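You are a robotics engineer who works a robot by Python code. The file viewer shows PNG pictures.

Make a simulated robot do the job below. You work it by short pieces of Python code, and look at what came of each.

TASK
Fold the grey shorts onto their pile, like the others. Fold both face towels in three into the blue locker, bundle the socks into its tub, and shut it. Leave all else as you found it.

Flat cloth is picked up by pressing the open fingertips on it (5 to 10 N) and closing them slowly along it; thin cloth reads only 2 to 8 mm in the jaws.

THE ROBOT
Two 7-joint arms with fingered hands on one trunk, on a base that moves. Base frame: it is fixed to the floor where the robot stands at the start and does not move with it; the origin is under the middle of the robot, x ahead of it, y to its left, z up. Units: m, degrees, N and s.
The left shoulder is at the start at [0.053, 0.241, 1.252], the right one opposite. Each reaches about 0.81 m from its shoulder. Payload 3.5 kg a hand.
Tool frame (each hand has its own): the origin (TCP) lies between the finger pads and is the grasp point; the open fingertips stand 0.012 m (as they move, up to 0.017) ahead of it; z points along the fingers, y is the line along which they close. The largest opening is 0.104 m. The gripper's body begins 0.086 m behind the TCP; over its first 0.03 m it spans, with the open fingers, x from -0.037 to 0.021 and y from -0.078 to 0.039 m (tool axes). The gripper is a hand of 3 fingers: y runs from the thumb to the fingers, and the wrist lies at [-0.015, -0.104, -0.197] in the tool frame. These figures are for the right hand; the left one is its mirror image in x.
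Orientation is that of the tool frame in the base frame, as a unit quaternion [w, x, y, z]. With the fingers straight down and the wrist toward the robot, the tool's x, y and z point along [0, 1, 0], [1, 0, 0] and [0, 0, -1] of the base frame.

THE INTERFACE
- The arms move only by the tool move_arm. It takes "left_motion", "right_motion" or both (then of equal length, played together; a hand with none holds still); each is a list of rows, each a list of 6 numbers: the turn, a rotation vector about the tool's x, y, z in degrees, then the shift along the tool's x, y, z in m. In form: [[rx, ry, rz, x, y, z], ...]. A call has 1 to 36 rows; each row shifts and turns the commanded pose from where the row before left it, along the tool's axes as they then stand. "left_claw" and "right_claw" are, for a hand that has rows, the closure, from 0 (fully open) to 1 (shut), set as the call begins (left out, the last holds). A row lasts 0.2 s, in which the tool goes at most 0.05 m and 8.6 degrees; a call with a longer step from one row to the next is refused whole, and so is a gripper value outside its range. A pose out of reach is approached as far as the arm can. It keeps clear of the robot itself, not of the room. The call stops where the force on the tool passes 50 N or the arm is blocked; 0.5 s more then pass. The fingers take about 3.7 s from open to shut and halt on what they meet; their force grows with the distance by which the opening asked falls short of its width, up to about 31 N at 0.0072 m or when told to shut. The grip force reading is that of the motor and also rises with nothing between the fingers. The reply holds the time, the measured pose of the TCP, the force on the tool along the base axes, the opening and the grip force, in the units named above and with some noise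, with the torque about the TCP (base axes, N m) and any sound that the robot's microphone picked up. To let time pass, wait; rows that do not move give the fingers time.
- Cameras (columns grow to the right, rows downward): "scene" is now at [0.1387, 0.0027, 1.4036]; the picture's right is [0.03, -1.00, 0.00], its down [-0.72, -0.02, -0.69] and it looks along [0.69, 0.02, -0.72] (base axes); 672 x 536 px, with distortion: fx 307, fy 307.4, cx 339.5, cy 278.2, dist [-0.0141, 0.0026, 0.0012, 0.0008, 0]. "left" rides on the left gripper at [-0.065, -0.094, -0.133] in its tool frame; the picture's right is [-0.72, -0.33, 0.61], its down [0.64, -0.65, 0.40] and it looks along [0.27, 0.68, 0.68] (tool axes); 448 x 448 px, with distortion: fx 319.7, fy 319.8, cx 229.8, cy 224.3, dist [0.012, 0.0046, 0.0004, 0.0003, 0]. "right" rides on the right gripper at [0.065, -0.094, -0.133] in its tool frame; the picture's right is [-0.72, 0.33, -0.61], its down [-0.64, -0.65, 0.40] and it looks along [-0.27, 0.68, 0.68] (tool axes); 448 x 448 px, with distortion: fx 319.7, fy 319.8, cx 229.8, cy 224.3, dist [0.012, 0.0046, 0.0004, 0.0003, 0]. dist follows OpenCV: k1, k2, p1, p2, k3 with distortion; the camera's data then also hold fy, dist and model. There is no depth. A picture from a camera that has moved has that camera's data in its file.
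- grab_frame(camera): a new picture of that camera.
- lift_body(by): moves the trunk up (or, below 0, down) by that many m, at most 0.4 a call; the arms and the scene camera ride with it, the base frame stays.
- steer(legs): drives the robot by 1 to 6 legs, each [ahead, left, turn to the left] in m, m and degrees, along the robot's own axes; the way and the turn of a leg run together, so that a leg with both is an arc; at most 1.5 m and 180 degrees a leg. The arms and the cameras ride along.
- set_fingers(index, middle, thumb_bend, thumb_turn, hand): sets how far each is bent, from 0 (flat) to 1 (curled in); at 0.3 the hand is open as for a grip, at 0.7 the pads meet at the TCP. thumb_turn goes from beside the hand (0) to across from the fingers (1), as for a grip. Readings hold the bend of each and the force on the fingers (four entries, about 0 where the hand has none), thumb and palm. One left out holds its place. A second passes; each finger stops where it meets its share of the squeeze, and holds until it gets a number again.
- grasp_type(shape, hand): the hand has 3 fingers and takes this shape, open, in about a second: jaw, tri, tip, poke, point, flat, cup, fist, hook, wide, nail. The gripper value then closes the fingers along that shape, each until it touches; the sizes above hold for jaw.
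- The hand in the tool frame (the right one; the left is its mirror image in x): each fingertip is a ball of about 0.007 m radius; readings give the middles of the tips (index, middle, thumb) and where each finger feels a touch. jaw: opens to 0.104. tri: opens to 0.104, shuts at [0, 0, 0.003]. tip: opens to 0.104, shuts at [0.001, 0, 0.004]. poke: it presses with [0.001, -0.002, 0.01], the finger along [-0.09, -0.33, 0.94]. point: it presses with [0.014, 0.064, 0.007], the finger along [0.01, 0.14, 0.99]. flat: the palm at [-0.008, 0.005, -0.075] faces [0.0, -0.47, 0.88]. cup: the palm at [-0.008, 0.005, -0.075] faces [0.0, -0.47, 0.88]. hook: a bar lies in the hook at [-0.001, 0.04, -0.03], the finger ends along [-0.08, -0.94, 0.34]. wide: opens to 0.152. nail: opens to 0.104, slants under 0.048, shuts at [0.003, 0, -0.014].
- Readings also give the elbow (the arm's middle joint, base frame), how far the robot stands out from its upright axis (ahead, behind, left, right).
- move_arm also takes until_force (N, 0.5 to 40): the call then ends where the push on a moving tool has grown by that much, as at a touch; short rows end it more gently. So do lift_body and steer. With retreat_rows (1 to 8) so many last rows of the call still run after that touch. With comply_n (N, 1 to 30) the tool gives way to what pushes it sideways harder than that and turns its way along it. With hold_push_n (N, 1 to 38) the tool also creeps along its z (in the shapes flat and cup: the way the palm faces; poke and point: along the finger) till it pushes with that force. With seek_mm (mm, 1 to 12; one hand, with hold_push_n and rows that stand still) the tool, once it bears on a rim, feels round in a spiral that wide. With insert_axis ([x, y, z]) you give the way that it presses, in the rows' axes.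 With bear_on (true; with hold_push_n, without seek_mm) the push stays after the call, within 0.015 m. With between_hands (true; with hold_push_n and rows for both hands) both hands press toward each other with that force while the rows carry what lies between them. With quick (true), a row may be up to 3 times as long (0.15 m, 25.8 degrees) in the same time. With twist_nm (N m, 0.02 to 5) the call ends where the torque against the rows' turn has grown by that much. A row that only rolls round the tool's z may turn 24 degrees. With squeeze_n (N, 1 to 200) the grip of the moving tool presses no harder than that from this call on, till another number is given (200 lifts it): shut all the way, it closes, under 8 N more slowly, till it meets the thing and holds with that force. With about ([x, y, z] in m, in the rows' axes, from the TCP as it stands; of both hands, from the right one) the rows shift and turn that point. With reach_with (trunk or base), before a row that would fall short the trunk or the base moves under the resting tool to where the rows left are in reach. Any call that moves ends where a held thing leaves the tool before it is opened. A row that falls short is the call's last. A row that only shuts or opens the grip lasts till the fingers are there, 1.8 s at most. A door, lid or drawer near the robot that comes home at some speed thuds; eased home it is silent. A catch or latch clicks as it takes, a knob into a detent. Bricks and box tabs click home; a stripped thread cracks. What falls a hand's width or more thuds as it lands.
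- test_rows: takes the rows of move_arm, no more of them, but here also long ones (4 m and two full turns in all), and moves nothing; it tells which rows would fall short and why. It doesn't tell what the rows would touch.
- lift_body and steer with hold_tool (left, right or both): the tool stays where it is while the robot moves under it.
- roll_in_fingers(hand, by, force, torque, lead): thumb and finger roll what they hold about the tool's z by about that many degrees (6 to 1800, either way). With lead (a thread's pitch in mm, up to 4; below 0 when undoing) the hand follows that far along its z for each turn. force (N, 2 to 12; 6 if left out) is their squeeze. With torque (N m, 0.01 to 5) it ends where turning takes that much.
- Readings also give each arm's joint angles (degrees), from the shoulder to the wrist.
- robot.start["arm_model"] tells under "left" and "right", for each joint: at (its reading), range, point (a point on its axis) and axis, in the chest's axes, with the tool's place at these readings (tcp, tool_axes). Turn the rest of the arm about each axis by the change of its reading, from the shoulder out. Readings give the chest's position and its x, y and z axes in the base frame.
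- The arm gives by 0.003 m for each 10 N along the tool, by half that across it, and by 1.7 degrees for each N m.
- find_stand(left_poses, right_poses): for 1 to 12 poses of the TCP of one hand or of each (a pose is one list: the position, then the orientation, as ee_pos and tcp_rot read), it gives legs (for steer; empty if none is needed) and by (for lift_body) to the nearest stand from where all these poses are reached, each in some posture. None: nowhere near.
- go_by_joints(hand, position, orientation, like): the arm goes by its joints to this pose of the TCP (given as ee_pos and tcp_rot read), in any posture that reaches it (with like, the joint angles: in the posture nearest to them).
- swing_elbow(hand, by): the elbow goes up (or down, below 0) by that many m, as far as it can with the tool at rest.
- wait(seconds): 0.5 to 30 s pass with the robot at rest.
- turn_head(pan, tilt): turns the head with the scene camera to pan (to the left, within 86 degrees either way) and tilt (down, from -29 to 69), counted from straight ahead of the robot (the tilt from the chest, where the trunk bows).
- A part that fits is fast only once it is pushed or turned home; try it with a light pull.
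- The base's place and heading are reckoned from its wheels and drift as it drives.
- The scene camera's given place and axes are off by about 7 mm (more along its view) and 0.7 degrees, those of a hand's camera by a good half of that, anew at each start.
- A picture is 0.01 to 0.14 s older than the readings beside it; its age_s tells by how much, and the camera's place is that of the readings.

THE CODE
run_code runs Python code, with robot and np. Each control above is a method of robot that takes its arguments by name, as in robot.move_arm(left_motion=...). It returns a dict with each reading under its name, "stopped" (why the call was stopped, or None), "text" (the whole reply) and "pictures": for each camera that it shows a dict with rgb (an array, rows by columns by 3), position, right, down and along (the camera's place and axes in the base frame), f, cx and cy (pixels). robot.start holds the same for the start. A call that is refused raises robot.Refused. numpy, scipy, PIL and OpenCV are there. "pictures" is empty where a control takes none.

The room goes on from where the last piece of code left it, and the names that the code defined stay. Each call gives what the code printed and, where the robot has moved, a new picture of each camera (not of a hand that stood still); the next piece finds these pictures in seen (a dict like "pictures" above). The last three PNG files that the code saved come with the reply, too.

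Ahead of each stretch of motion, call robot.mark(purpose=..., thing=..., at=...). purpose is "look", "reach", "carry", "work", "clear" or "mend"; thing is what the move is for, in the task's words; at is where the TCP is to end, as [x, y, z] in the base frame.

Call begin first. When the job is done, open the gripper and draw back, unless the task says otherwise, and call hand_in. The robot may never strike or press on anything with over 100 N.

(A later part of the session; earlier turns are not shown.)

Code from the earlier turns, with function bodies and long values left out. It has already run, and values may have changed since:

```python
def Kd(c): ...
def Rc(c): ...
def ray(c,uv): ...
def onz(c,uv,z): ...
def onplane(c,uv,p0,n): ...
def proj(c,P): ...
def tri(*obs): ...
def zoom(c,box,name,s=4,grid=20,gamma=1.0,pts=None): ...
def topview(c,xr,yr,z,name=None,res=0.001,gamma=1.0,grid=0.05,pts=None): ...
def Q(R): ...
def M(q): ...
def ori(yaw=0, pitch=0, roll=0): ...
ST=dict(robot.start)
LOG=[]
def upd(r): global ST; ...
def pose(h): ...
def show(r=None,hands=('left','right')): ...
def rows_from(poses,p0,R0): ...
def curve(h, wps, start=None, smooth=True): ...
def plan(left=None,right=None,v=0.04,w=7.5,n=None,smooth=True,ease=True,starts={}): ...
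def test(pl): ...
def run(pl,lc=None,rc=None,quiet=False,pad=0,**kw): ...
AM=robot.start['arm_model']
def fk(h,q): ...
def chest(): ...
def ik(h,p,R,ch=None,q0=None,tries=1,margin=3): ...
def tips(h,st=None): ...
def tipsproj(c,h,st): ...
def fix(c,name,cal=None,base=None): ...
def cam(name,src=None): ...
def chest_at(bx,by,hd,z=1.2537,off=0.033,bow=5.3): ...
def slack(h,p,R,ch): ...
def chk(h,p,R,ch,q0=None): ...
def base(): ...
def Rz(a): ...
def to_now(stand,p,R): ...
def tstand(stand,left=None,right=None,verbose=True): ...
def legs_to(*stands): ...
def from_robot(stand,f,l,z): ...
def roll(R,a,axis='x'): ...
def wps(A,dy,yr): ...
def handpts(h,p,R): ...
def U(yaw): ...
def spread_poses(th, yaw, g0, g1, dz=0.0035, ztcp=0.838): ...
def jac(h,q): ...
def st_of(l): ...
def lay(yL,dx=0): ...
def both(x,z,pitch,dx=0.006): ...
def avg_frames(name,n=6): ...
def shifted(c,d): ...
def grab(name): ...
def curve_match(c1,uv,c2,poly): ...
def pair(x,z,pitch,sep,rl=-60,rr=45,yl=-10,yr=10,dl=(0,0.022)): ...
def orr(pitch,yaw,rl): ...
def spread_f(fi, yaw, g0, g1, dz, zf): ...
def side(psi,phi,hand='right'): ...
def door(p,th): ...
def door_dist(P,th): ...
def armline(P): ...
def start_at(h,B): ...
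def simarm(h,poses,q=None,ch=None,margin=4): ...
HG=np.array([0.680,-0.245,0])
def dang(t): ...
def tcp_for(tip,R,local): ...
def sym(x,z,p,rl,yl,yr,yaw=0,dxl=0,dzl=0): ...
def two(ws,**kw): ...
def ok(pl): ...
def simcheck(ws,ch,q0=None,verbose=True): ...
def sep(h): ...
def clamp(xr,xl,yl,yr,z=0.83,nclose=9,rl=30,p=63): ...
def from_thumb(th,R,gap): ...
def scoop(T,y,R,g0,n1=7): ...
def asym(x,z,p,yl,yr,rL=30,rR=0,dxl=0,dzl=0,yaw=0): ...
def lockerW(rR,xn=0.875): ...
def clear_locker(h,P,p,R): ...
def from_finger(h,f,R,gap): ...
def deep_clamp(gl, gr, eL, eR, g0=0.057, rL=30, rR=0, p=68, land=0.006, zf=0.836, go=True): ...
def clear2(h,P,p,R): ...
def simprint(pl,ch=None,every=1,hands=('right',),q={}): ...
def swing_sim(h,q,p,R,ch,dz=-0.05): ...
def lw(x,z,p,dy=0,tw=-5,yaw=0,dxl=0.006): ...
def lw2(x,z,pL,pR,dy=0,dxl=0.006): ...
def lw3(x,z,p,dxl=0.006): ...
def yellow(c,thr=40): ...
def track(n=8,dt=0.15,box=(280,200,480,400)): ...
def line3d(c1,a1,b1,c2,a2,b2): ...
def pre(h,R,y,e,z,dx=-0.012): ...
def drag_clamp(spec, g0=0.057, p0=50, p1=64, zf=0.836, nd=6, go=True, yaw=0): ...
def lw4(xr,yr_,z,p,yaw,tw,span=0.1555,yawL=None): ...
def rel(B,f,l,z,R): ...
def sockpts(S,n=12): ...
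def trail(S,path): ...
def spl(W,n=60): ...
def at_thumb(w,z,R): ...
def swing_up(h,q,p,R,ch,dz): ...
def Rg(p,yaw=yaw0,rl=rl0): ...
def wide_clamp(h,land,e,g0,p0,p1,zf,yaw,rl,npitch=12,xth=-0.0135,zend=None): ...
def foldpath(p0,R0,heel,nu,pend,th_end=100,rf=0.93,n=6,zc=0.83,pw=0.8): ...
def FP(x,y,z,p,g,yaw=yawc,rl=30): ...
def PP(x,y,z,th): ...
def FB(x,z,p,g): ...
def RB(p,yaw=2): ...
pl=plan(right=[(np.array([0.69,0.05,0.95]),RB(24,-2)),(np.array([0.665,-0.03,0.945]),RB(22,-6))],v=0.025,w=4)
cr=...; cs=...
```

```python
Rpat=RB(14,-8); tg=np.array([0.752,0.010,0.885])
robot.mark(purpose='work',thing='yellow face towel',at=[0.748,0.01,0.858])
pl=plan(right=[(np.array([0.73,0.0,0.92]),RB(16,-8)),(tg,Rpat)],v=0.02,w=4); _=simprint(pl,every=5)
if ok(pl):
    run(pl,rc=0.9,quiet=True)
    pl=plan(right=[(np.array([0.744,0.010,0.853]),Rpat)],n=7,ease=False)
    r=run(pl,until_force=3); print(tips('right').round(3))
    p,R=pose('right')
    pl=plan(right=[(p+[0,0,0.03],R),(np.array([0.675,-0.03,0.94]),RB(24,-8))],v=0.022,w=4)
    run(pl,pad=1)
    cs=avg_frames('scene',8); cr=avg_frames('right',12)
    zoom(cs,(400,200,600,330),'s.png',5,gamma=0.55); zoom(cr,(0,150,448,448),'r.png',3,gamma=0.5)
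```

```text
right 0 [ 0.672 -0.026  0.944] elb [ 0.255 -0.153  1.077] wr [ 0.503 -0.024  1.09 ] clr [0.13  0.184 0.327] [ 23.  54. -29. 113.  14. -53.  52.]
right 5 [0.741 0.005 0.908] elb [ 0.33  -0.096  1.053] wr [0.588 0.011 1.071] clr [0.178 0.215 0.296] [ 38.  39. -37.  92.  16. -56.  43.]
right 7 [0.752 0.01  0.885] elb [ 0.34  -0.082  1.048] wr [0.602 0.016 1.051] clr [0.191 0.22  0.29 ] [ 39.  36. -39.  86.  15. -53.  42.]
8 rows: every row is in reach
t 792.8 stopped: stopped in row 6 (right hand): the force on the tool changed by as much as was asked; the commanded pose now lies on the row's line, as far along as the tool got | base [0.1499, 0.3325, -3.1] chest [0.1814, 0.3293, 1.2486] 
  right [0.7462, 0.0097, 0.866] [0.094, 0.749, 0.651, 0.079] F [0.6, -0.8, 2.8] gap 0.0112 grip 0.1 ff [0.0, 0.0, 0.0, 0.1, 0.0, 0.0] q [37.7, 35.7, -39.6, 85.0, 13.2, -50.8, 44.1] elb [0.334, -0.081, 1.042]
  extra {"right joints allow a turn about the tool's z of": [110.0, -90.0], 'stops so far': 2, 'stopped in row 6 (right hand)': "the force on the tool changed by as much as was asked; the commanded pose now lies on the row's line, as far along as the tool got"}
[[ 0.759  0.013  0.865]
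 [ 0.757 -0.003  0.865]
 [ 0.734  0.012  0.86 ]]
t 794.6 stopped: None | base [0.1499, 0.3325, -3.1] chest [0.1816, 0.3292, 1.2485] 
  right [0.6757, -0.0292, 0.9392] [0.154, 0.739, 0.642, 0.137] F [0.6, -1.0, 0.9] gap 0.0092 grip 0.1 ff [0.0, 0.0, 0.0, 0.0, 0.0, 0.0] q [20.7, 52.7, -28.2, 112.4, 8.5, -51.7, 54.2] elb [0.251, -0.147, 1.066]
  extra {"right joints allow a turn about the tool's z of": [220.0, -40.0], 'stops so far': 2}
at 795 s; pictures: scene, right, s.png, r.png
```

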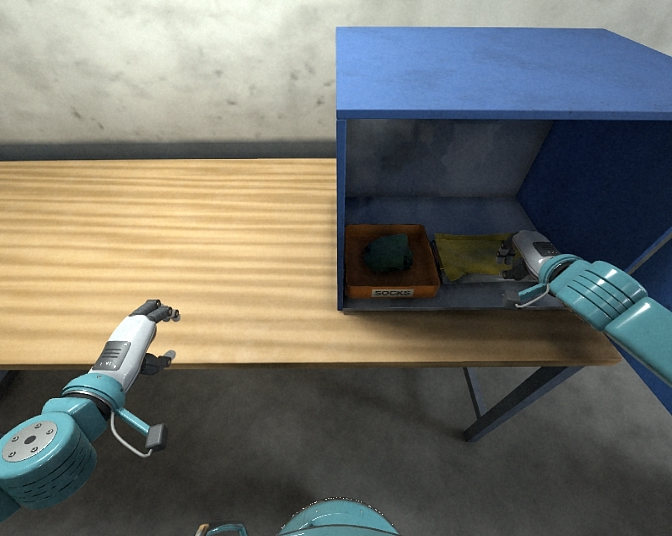

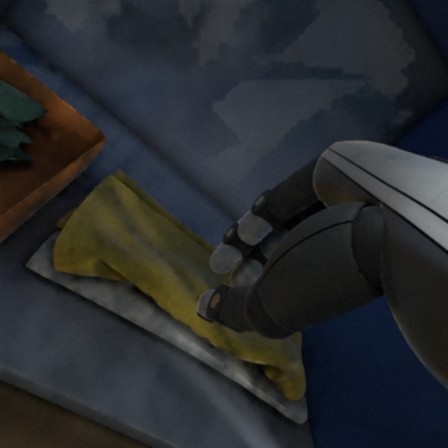

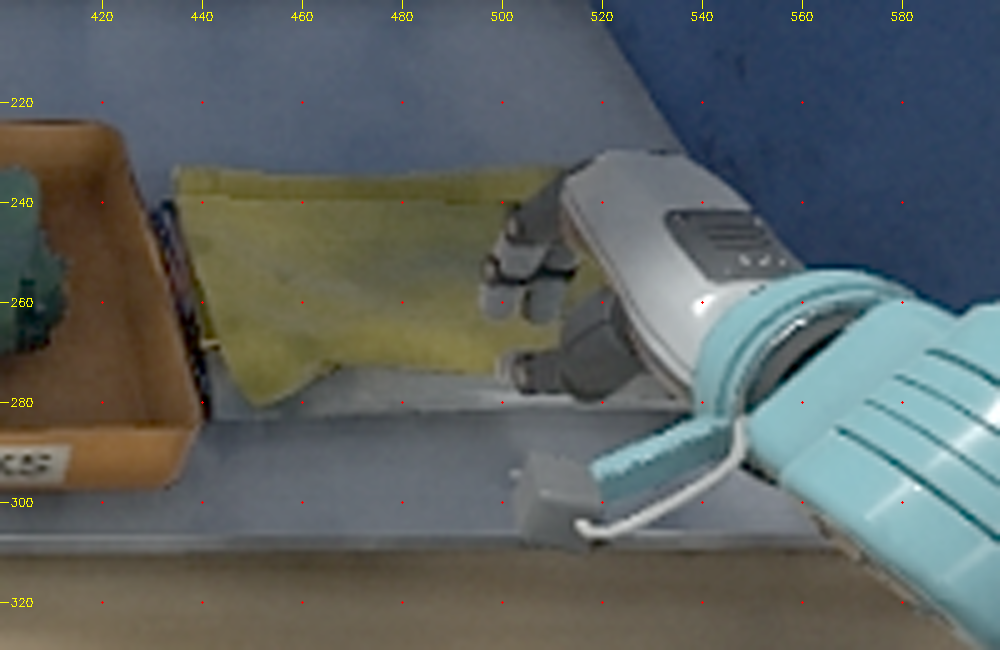

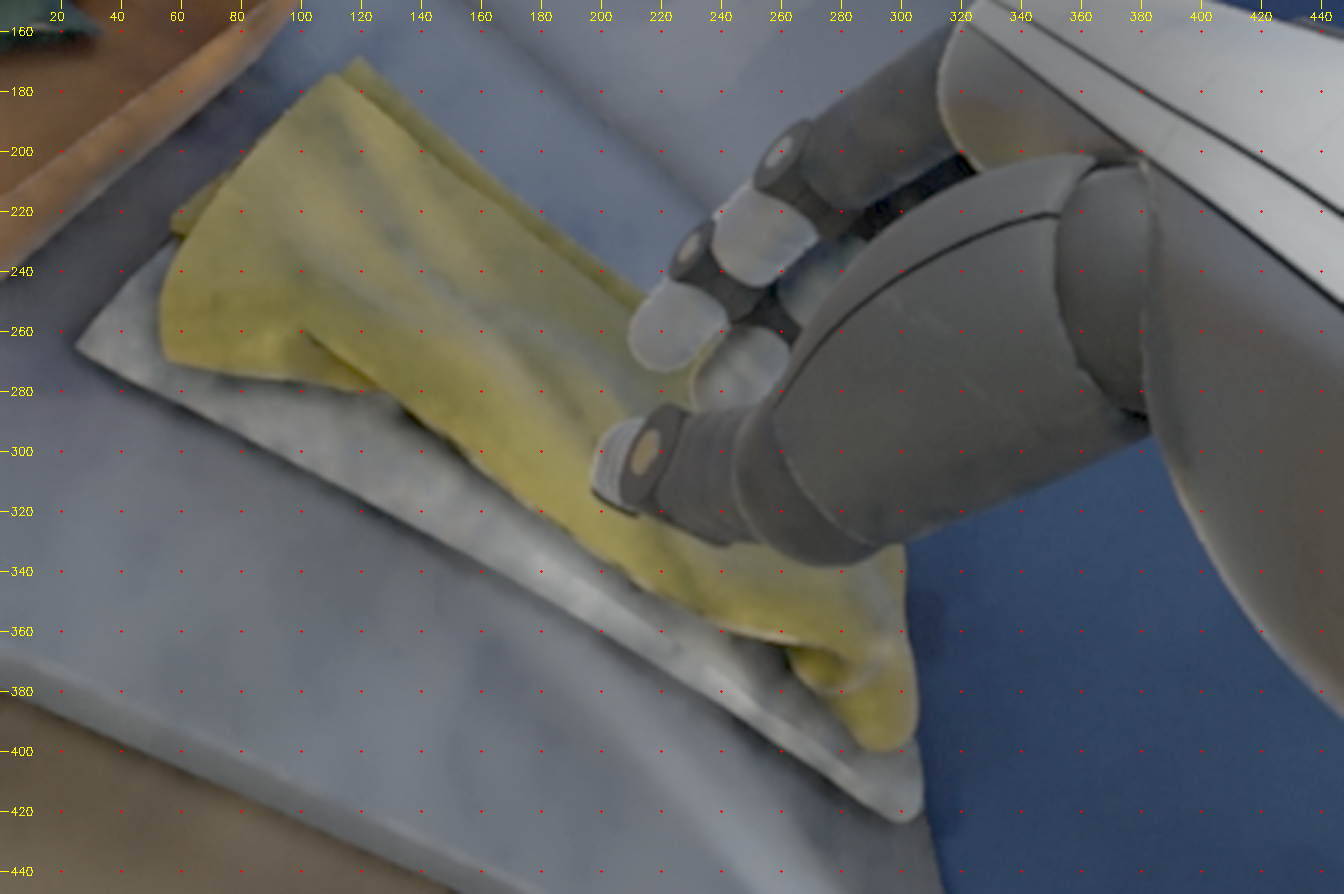

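```python
print(HG)
for i,s in enumerate(LOG):
    b_=s['robot x, y, heading']
    if abs(b_[2]+27)<3 : print(i,s['time'],b_,round(s['chest position'][2],3),'R',np.round(s['right_ee_pos'],3).tolist(),s['right_tcp_rot'],np.round(s['right_joint angles']).astype(int).tolist(),s['right_finger_gap'],s['right_shape'],s['right_force'],'L',np.round(s['left_ee_pos'],2).tolist())
print('top',[onz(cs,uv,1.238).round(3).tolist() for uv in [(336,110),(336,27),(605,29),(671,112)]])
print('floor front',[onz(cs,uv,0.833).round(3).tolist() for uv in [(345,307),(584,306)]], 'door bottom',[onz(cs,uv,0.826).round(3).tolist() for uv in [(588,314),(630,368),(671,420)]])
```

```text
[ 0.68  -0.245  0.   ]
79 205.1 [0.0223, 0.4887, -26.7] 1.25 R [0.361, 0.157, 0.969] [0.139, 0.791, 0.587, 0.101] [26, 39, -44, 135, 3, -77, 50] 0.0851 jaw [0.4, -0.2, 0.8] L [0.47, 0.5, 0.91]
80 208.6 [0.022, 0.4883, -26.7] 1.25 R [0.649, 0.264, 1.05] [-0.015, 0.818, 0.021, 0.575] [59, -10, -65, 64, -27, -75, 155] 0.0448 jaw [1.1, -0.3, 3.6] L [0.47, 0.5, 0.91]
81 212.2 [0.022, 0.4883, -26.7] 1.251 R [0.65, 0.268, 1.05] [-0.016, 0.819, 0.022, 0.573] [68, -8, -79, 63, -15, -78, 164] 0.0 jaw [2.0, 2.5, 2.9] L [0.47, 0.5, 0.91]
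82 215.3 [0.022, 0.4883, -26.7] 1.251 R [0.435, 0.206, 1.05] [-0.106, 0.806, 0.145, 0.564] [53, 40, -78, 131, -17, -79, 157] 0.0 jaw [3.6, -3.9, 4.0] L [0.47, 0.5, 0.91]
83 218.2 [0.022, 0.4883, -26.7] 1.251 R [0.435, 0.205, 1.05] [-0.109, 0.807, 0.145, 0.562] [53, 40, -78, 131, -17, -78, 157] 0.0403 jaw [1.2, 0.4, 3.3] L [0.47, 0.5, 0.91]
84 220.7 [0.022, 0.4883, -26.8] 1.251 R [0.502, 0.223, 1.286] [-0.011, 0.98, 0.168, 0.104] [127, 4, -91, 70, 79, -103, 108] 0.0403 jaw [-0.4, -0.1, 0.9] L [0.47, 0.5, 0.91]
85 225.3 [0.022, 0.4883, -26.7] 1.25 R [0.198, -0.16, 1.206] [-0.007, 0.969, 0.248, 0.019] [134, 83, -102, 104, 72, -91, 52] 0.0403 jaw [0.0, 0.4, 0.3] L [0.47, 0.5, 0.91]
86 229.8 [0.022, 0.4883, -26.7] 1.252 R [0.19, -0.242, 1.208] [-0.001, 0.966, 0.258, 0.015] [127, 80, -98, 84, 72, -83, 36] 0.04 jaw [-1.5, 6.8, 0.5] L [0.47, 0.5, 0.91]
87 233.3 [0.022, 0.4883, -26.7] 1.25 R [0.348, 0.133, 0.932] [0.094, 0.728, 0.552, 0.397] [39, 66, -80, 120, -59, -34, 145] 0.0412 jaw [0.9, 0.2, 2.3] L [0.47, 0.5, 0.91]
88 234.5 [0.022, 0.4883, -26.7] 1.25 R [0.348, 0.132, 0.932] [0.094, 0.728, 0.552, 0.396] [39, 66, -80, 120, -59, -34, 145] 0.0412 jaw [0.6, 0.1, 2.5] L [0.47, 0.5, 0.91]
top [[0.672, 0.3, 1.238], [1.089, 0.277, 1.238], [1.055, -0.281, 1.238], [0.649, -0.098, 1.238]]
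floor front [[0.67, 0.283, 0.833], [0.64, -0.242, 0.833]] door bottom [[0.624, -0.246, 0.826], [0.499, -0.256, 0.826], [0.404, -0.264, 0.826]]
at 795 s; pictures: none, as the robot has not moved
```

```python
robot.mark(purpose='reach',thing='blue locker door',at=[0.2,-0.34,1.205])
r=upd(robot.steer(legs=legs_to((0.0,0.46,-29)))); show(r)
r=upd(robot.turn_head(pan=-18,tilt=33))
cs=avg_frames('scene',5)
zoom(cs,(0,0,672,536),'s.png',2,gamma=0.7)
```

```text
t 796.6 stopped: None | base [-0.0021, 0.4561, -28.4] chest [0.0268, 0.4392, 1.2486] 
  left [0.4838, 0.5091, 0.93] [0.259, 0.82, 0.487, 0.152] F [-0.8, 0.5, -1.0] gap 0.0462 grip 0.0 ff [0.1, 0.0, 0.0, 0.1, 0.0, 0.0] q [-8.3, 66.5, -34.7, 136.7, -38.5, -55.2, 91.9] elb [0.278, 0.883, 1.11]
  right [0.3213, -0.0959, 0.9394] [0.181, 0.861, 0.465, 0.099] F [0.2, -1.0, 0.9] gap 0.0092 grip 0.1 ff [0.0, 0.0, 0.0, 0.0, 0.0, 0.1] q [20.7, 52.7, -28.2, 112.4, 8.5, -51.7, 54.1] elb [-0.113, -0.022, 1.066]
  extra {'stops so far': 2}
at 798 s; pictures: scene, right, left, s.png
```

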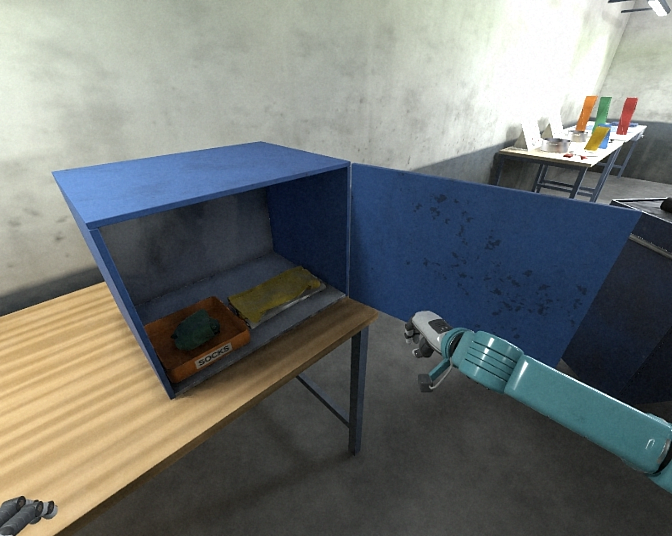

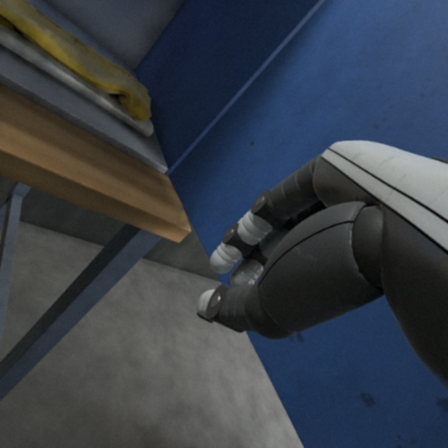

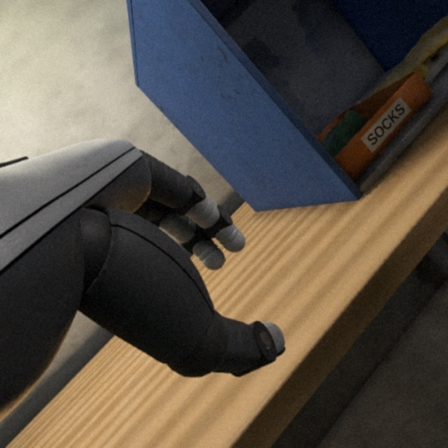

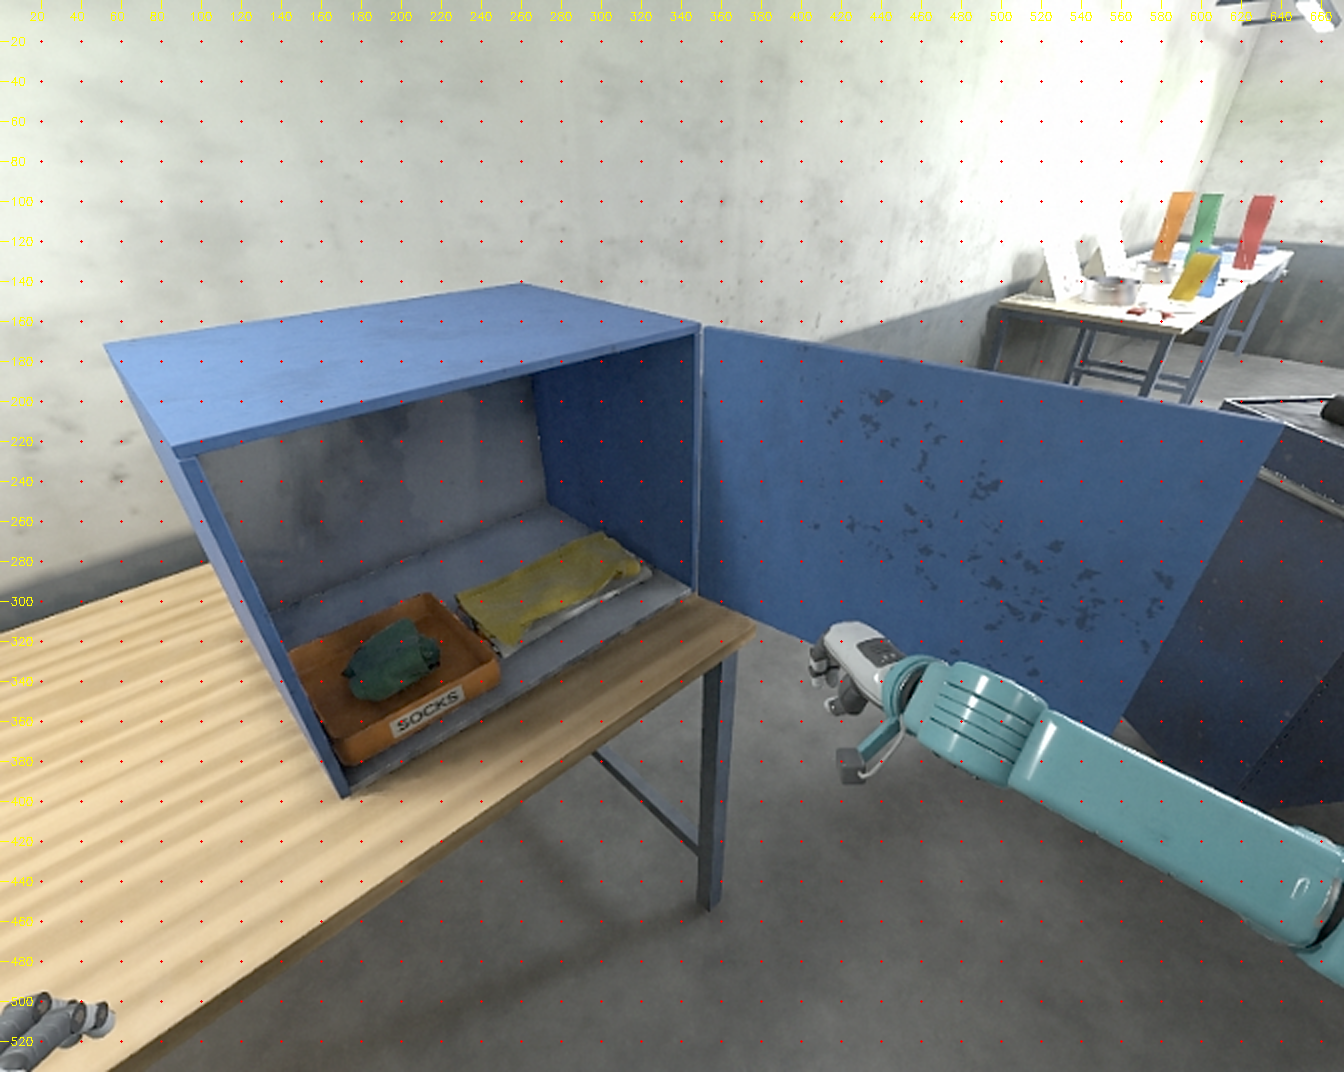

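```python
cs=grab('scene')
for n,uv,z in [('hinge top',(353,163),1.238),('free top',(641,211),1.238),('FL top',(87,223),1.238),('FR top',(349,161),1.238),('FL bot',(172,399),0.826),('hinge bot',(349,297),0.826)]:
    print(n,np.round(onz(cs,uv,z),3))
print(base(),chest(),pose('right'),pose('left'))
from PIL import Image
Image.fromarray(cs['rgb']).resize((1344,1072),Image.LANCZOS).save('s.png')
```

```text
hinge top [ 0.632 -0.246  1.238]
free top [ 0.082 -0.32   1.238]
FL top [0.674 0.302 1.238]
FR top [ 0.653 -0.256  1.238]
FL bot [0.668 0.302 0.826]
hinge bot [ 0.633 -0.243  0.826]
[ -0.0025   0.4564 -28.4   ] (array([0.0267, 0.4393, 1.2486]), array([[ 0.8762,  0.4744,  0.0843],
       [-0.4722,  0.8803, -0.0454],
       [-0.0958,  0.    ,  0.9954]])) (array([ 0.3209, -0.0958,  0.9392]), array([[ 0.5478,  0.7653,  0.338 ],
       [ 0.8366, -0.5026, -0.2179],
       [ 0.0031,  0.4021, -0.9156]])) (array([0.4836, 0.5091, 0.9298]), array([[ 0.4793,  0.7201,  0.5017],
       [ 0.8776, -0.3914, -0.2768],
       [-0.003 ,  0.5729, -0.8196]]))
at 798 s; pictures: s.png
```

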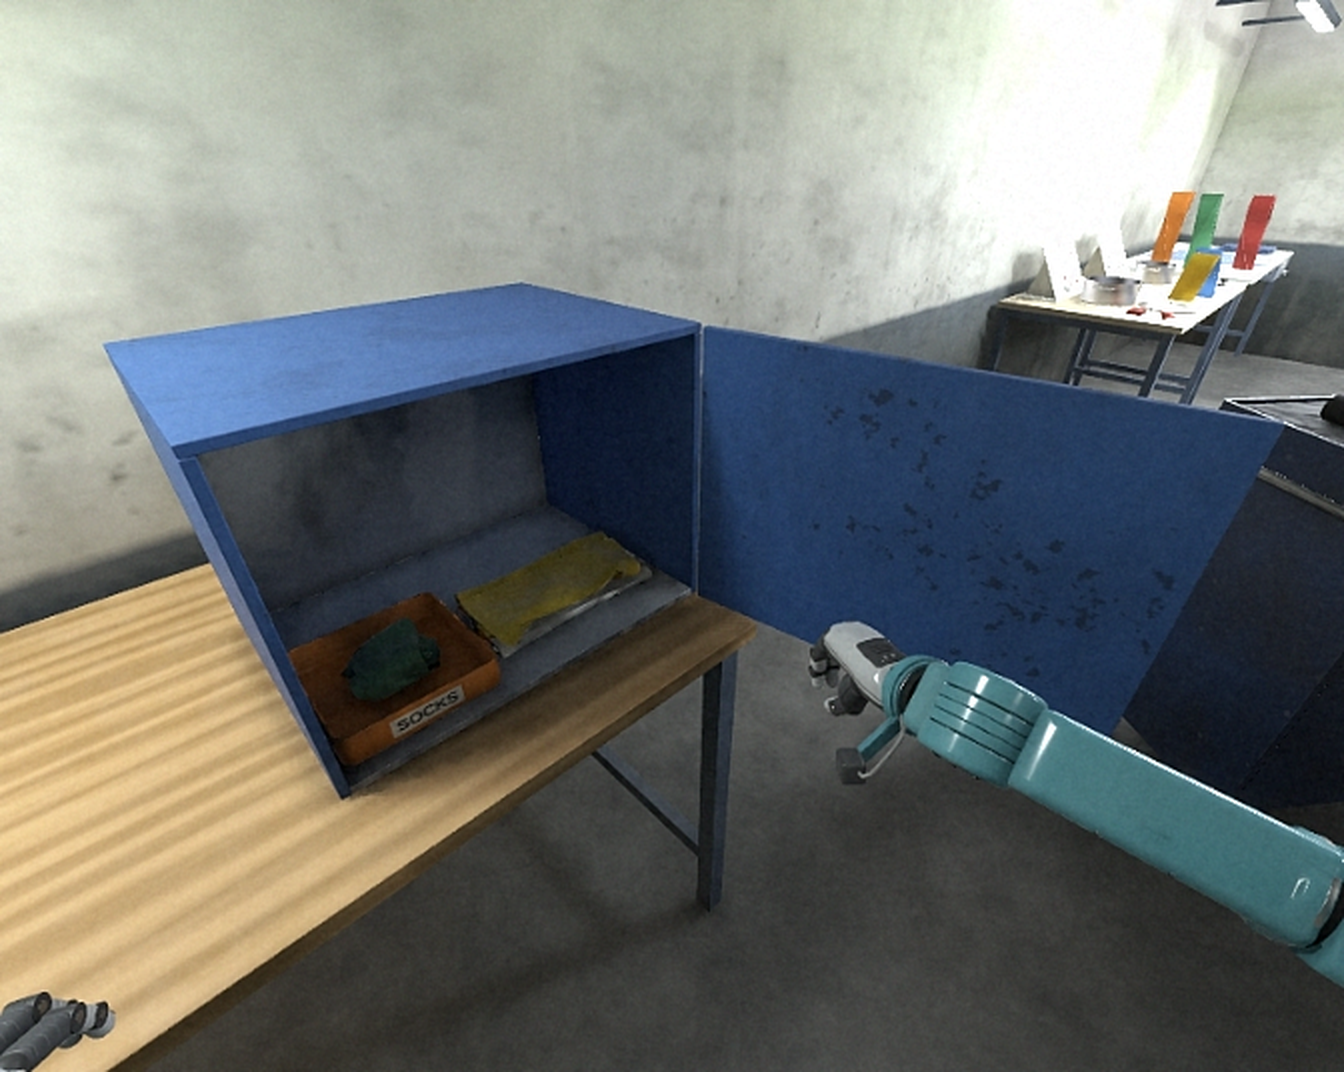

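```python
zoom(cs,(330,145,380,185),'z1.png',s=16,grid=5,gamma=0.8)
zoom(cs,(615,190,665,235),'z2.png',s=16,grid=5,gamma=0.8)
zoom(cs,(130,255,390,410),'z3.png',s=5,grid=20,gamma=0.6)
print(AM['right']['range'])
```

```text
[[-66.0, 170.0], [-23.0, 147.0], [-147.0, 147.0], [2.0, 144.0], [-164.0, 164.0], [-115.0, 115.0], [-172.0, 172.0]]
at 798 s; pictures: z1.png, z2.png, z3.png
```

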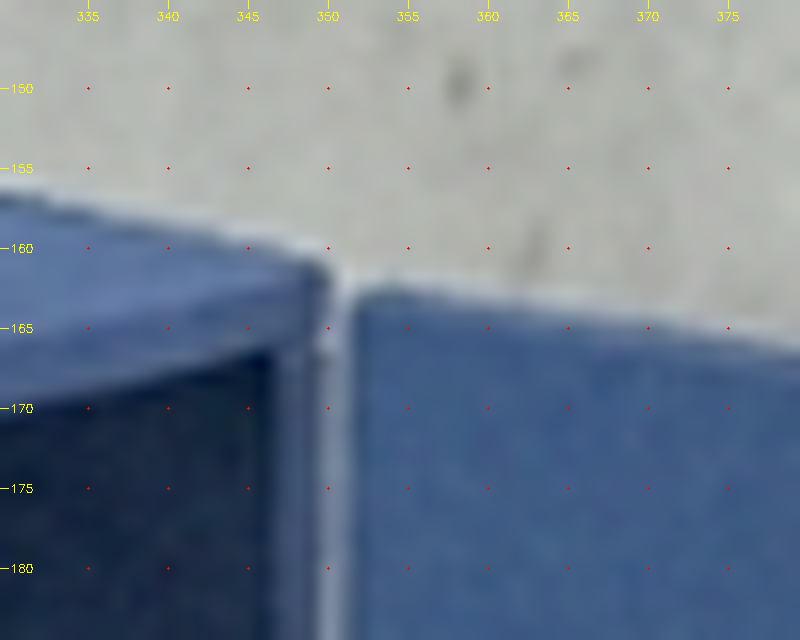

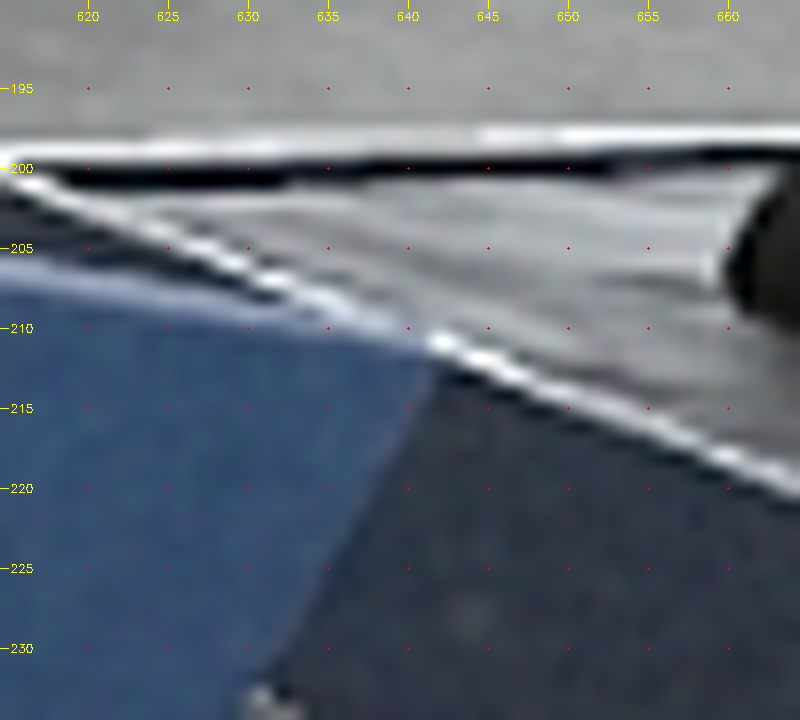

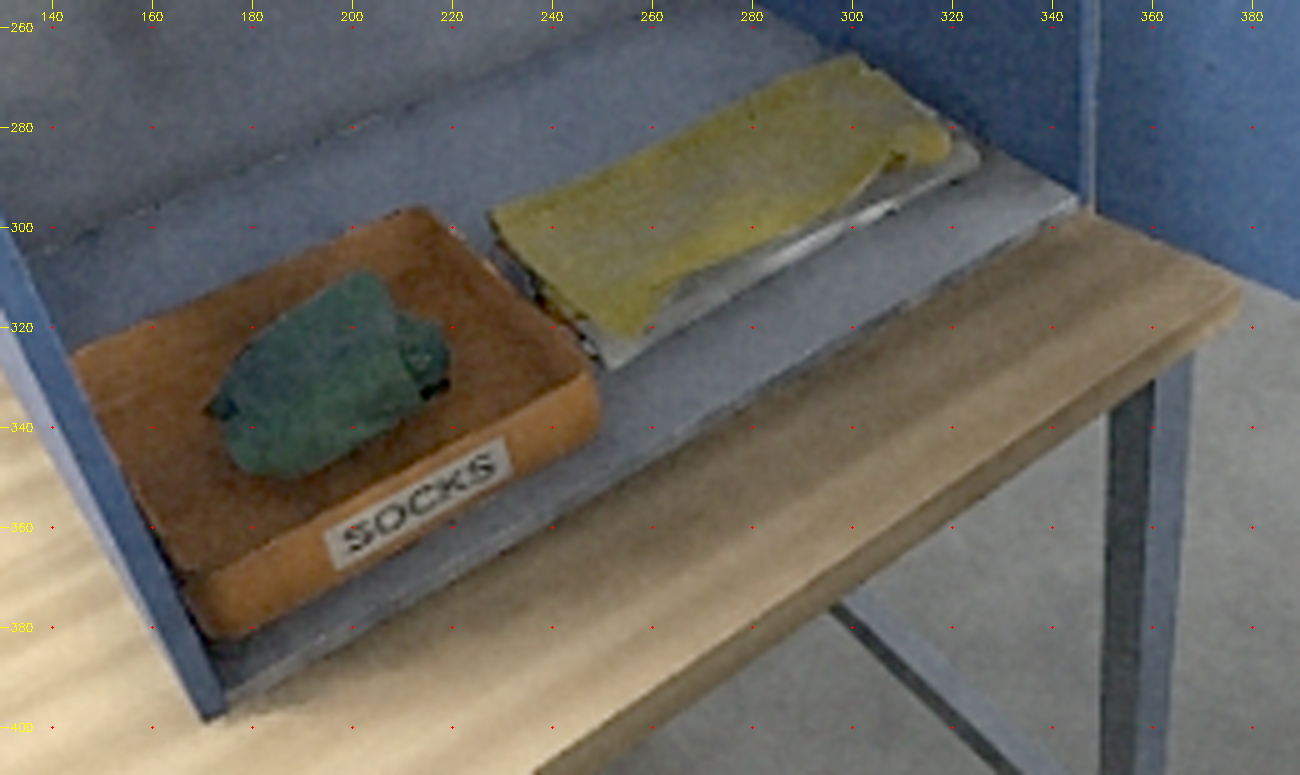

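```python
print(cs['position'])
o=np.array(cs['position'])
# bearings of the vertical edges
for uv in [(641.7,211.7),(632,230),(580,322),(560,358)]:
    v=ray(cs,uv); print(uv,np.degrees(np.arctan2(v[1],v[0])).round(2))
for uv in [(380,313),(400,320),(405,321.5)]:
    print(uv,onz(cs,uv,0.828).round(3))
for uv in [(353,163),(375,166.5),(620,208.3),(641.7,211.7)]:
    print(uv,onz(cs,uv,1.238).round(3),onz(cs,uv,1.236).round(3))
print(onz(cs,(170.5,399),0.826).round(3),onz(cs,(347,296.5),0.826).round(3))
print(type(LOG),len(LOG)); 
print(str(LOG[0])[:500])
print(ST.keys())
```

```text
[0.1142 0.3523 1.4153]
(641.7, 211.7) -92.83
(632, 230) -92.88
(580, 322) -92.82
(560, 358) -92.86
(380, 313) [ 0.511 -0.245  0.828]
(400, 320) [ 0.45  -0.259  0.828]
(405, 321.5) [ 0.436 -0.264  0.828]
(353, 163) [ 0.632 -0.246  1.238] [ 0.638 -0.253  1.236]
(375, 166.5) [ 0.57  -0.255  1.238] [ 0.575 -0.262  1.236]
(620, 208.3) [ 0.109 -0.312  1.238] [ 0.108 -0.319  1.236]
(641.7, 211.7) [ 0.081 -0.317  1.238] [ 0.081 -0.325  1.236]
[0.67  0.305 0.826] [ 0.64  -0.241  0.826]
<class 'list'> 279
{'stopped': None, 'time': 3.4, 'left_ee_pos': [0.4394, 0.3005, 0.9998], 'left_tcp_rot': [0.07, 0.817, 0.57, 0.05], 'left_force': [-0.1, 0.2, 0.1], 'left_torque': [0.0, -0.01, -0.02], 'left_finger_gap': 0.1036, 'left_grip_force': 0.0, 'left_shape': 'jaw', 'left_bend': [0.3, 0.3, 0.3, 0.97], 'left_finger forces': [0.0, 0.0, 0.1, 0.1, 0.1, 0.0], 'left_fingertips': [[-0.0056, 0.0575, 0.0031], [0.0104, 0.0588, 0.0041], [-0.0007, -0.0594, 0.0021]], 'left_joint angles': [53.8, 84.1, -63.2, 129.7, 49.0,
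dict_keys(['stopped', 'text', 'time', 'left_ee_pos', 'left_tcp_rot', 'left_force', 'left_torque', 'left_finger_gap', 'left_grip_force', 'left_shape', 'left_bend', 'left_finger forces', 'left_fingertips', 'left_joint angles', 'left_elbow', 'right_ee_pos', 'right_tcp_rot', 'right_force', 'right_torque', 'right_finger_gap', 'right_grip_force', 'right_shape', 'right_bend', 'right_finger forces', 'right_fingertips', 'right_joint angles', 'right_elbow', 'trunk travel left (down, up)', 'robot x, y, heading', 'stands out', 'chest position', 'chest axes', 'head pan, tilt', 'pictures', 'arm_model', "left joints allow a turn about the tool's z of", "right joints allow a turn about the tool's z of", 'left_mean force', 'right_mean force', 'left_touch', 'right_touch', 'stopped in row 6 (right hand)', 'stopped in row 4 (left hand)', 'right hand out of reach, approached as far as the arm can', 'the left forearm leant on something, up to 37 N', 'stops so far', 'stopped in row 1 (left hand)', 'the left forearm leant on something, up to 9 N', 'stopped in leg 2', 'left hand out of reach, approached as far as the arm can'])
at 798 s; pictures: none, as the robot has not moved
```

```python
for i,r in enumerate(LOG):
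    p=r.get('right_ee_pos')
    if p is not None and p[2]>1.12 and r['time']<700 and p[1]<0.35:
        print(i,r['time'],r['stopped'],np.round(p,3),r.get('right_force'),r.get('right_mean force'),r.get('right_finger_gap'),r.get('right_finger forces'),np.round(r['right_joint angles']).tolist(),r.get('robot x, y, heading'))
print(ST['stands out'],ST['trunk travel left (down, up)'],tips('right'),ST['right_fingertips'])
```

```text
84 220.7 None [0.502 0.223 1.286] [-0.4, -0.1, 0.9] None 0.0403 [0.1, 0.0, 0.0, 0.0, 0.0, 0.1] [127.0, 4.0, -91.0, 70.0, 79.0, -103.0, 108.0] [0.022, 0.4883, -26.8]
85 225.3 None [ 0.198 -0.16   1.206] [0.0, 0.4, 0.3] None 0.0403 [0.0, 0.0, 0.0, 0.0, 0.0, 0.0] [134.0, 83.0, -102.0, 104.0, 72.0, -91.0, 52.0] [0.022, 0.4883, -26.7]
86 229.8 stopped in row 6 (right hand): the force on the tool changed by as much as was asked; the commanded pose now lies on the row's line, as far along as the tool got [ 0.19  -0.242  1.208] [-1.5, 6.8, 0.5] None 0.04 [0.0, 7.0, 0.0, 0.0, 0.0, 0.0] [127.0, 80.0, -98.0, 84.0, 72.0, -83.0, 36.0] [0.022, 0.4883, -26.7]
[0.58, 0.24, 0.58, 0.55] [-0.343, 0.411] [[ 0.3342 -0.0967  0.9411]
 [ 0.3256 -0.1118  0.9405]
 [ 0.3109 -0.0895  0.9301]] [[0.0065, 0.0114, 0.0029], [-0.0108, 0.0122, 0.0039], [-0.0003, -0.0145, 0.0036]]
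at 798 s; pictures: none, as the robot has not moved
```

```python
HG=np.array([0.632,-0.260,0]); TO,TC=97.4,-3.1
def dp(th,r,off,z): return HG+Rz(th)@np.array([-off,r,z])
print('open inner face free corner',dp(TO,0.559,-0.014,1.238).round(3),'closed',dp(TC,0.559,-0.014,1.238).round(3))
def armpts(P): return np.vstack([np.linspace(P[1],P[3],8),np.linspace(P[3],P[5],10)])
def simdoor(pl,thf,q=None,every=1):
    res=simarm('right',pl['right'][1],q=q)
    for i,((qq,P),(p,R)) in enumerate(zip(res,pl['right'][1])):
        th=thf(p)
        if i%every==0 or i==len(res)-1:
            hp=handpts('right',p,R)
            print(i,p.round(3),'th %.0f'%th,'elb',P[3].round(2),'wr',P[5].round(2),'arm %.3f'%door_dist(armpts(P),th).min(),'hand',door_dist(hp,th).round(3),'slack %.3f'%slack('right',p,R,chest()),qq.round(0))
    return res
W=[(np.array([0.265,-0.13,1.16]),orr(74,-45,0)),(np.array([0.215,-0.22,1.29]),orr(80,-56,0)),(dp(TO,0.47,0.035,1.29),orr(82,-62,0)),(dp(TO,0.47,0.062,1.21),orr(82,-62,0))]
pl=plan(right=W,v=0.04); ok(pl)
res=simdoor(pl,lambda p:TO)
```

```text
open inner face free corner [ 0.076 -0.318  1.238] closed [0.676 0.297 1.238]
19 rows: every row is in reach
0 [ 0.319 -0.096  0.952] th 97 elb [-0.12 -0.02  1.07] wr [ 0.16 -0.02  1.08] arm 0.289 hand [0.186 0.328 0.289 0.174 0.174 0.248] slack 0.364 [ 18.  54. -25. 114.   8. -49.  57.]
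1 [ 0.314 -0.097  0.979] th 97 elb [-0.14 -0.02  1.08] wr [ 0.14 -0.02  1.09] arm 0.285 hand [0.186 0.325 0.285 0.171 0.171 0.245] slack 0.353 [ 13.  57. -19. 117.   8. -44.  63.]
2 [ 0.308 -0.1    1.007] th 97 elb [-0.16 -0.02  1.08] wr [ 0.12 -0.03  1.1 ] arm 0.281 hand [0.184 0.321 0.281 0.167 0.167 0.241] slack 0.343 [  7.  58. -12. 119.   7. -38.  68.]
3 [ 0.301 -0.103  1.035] th 97 elb [-0.18 -0.01  1.08] wr [ 0.1  -0.04  1.11] arm 0.276 hand [0.182 0.317 0.276 0.162 0.162 0.237] slack 0.337 [  1.  57.  -4. 121.   6. -33.  73.]
4 [ 0.294 -0.108  1.063] th 97 elb [-0.19 -0.    1.08] wr [ 0.09 -0.04  1.11] arm 0.271 hand [0.178 0.312 0.271 0.156 0.156 0.232] slack 0.333 [ -4.  56.   3. 122.   6. -28.  77.]
5 [ 0.285 -0.114  1.092] th 97 elb [-0.2   0.01  1.07] wr [ 0.07 -0.05  1.12] arm 0.265 hand [0.174 0.306 0.265 0.149 0.15  0.227] slack 0.330 [ -7.  53.  10. 123.   7. -23.  79.]
6 [ 0.277 -0.12   1.121] th 97 elb [-0.2   0.02  1.06] wr [ 0.06 -0.06  1.13] arm 0.260 hand [0.169 0.3   0.26  0.142 0.143 0.221] slack 0.330 [ -9.  51.  15. 123.   8. -19.  81.]
7 [ 0.268 -0.127  1.15 ] th 97 elb [-0.2   0.03  1.05] wr [ 0.05 -0.06  1.13] arm 0.254 hand [0.163 0.293 0.254 0.134 0.136 0.215] slack 0.330 [ -9.  48.  19. 123.  10. -15.  84.]
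8 [ 0.258 -0.138  1.184] th 97 elb [-0.2   0.02  1.06] wr [ 0.05 -0.07  1.16] arm 0.248 hand [0.154 0.284 0.247 0.123 0.127 0.207] slack 0.326 [ -9.  50.  23. 124.  14. -16.  87.]
9 [ 0.248 -0.153  1.22 ] th 97 elb [-0.21  0.    1.08] wr [ 0.04 -0.08  1.19] arm 0.237 hand [0.14  0.271 0.236 0.113 0.113 0.195] slack 0.327 [-10.  55.  28. 123.  19. -19.  90.]
10 [ 0.238 -0.172  1.253] th 97 elb [-0.21 -0.01  1.11] wr [ 0.03 -0.1   1.22] arm 0.223 hand [0.123 0.256 0.222 0.11  0.101 0.18 ] slack 0.335 [-12.  60.  33. 121.  25. -20.  92.]
11 [ 0.225 -0.197  1.281] th 97 elb [-0.22 -0.02  1.14] wr [ 0.02 -0.12  1.25] arm 0.205 hand [0.107 0.24  0.204 0.11  0.093 0.16 ] slack 0.352 [-15.  65.  40. 117.  32. -18.  94.]
12 [ 0.21  -0.232  1.29 ] th 97 elb [-0.23 -0.03  1.16] wr [ 0.   -0.15  1.25] arm 0.181 hand [0.084 0.213 0.181 0.1   0.075 0.132] slack 0.379 [-22.  69.  45. 111.  40. -13.  93.]
13 [ 0.196 -0.268  1.29 ] th 97 elb [-0.23 -0.03  1.19] wr [-0.01 -0.19  1.25] arm 0.157 hand [0.06  0.182 0.157 0.093 0.061 0.101] slack 0.411 [-35.  74.  54. 102.  49.  -4.  90.]
14 [ 0.183 -0.306  1.29 ] th 97 elb [-0.23 -0.04  1.23] wr [-0.02 -0.22  1.26] arm 0.138 hand [0.05  0.152 0.137 0.095 0.061 0.075] slack 0.445 [-62.  80.  73.  92.  46.   6. 101.]
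15 [ 0.172 -0.344  1.29 ] th 97 elb [-0.21 -0.05  1.24] wr [-0.03 -0.26  1.26] arm 0.124 hand [0.057 0.125 0.124 0.11  0.078 0.061] slack 0.480 [-62.  84.  72.  81.  25.  12. 125.]
16 [ 0.171 -0.371  1.268] th 97 elb [-0.2  -0.06  1.24] wr [-0.03 -0.29  1.23] arm 0.114 hand [0.061 0.093 0.113 0.113 0.088 0.051] slack 0.506 [-60.  88.  64.  71.  36.  20. 118.]
17 [ 0.172 -0.38   1.23 ] th 97 elb [-0.18 -0.06  1.24] wr [-0.03 -0.29  1.2 ] arm 0.110 hand [0.063 0.066 0.11  0.105 0.09  0.05 ] slack 0.517 [-62.  91.  56.  66.  52.  27. 105.]
18 [ 0.174 -0.382  1.21 ] th 97 elb [-0.17 -0.07  1.24] wr [-0.03 -0.3   1.18] arm 0.108 hand [0.066 0.059 0.108 0.103 0.092 0.048] slack 0.522 [-62.  93.  50.  65.  60.  32. 100.]
at 798 s; pictures: scene
```

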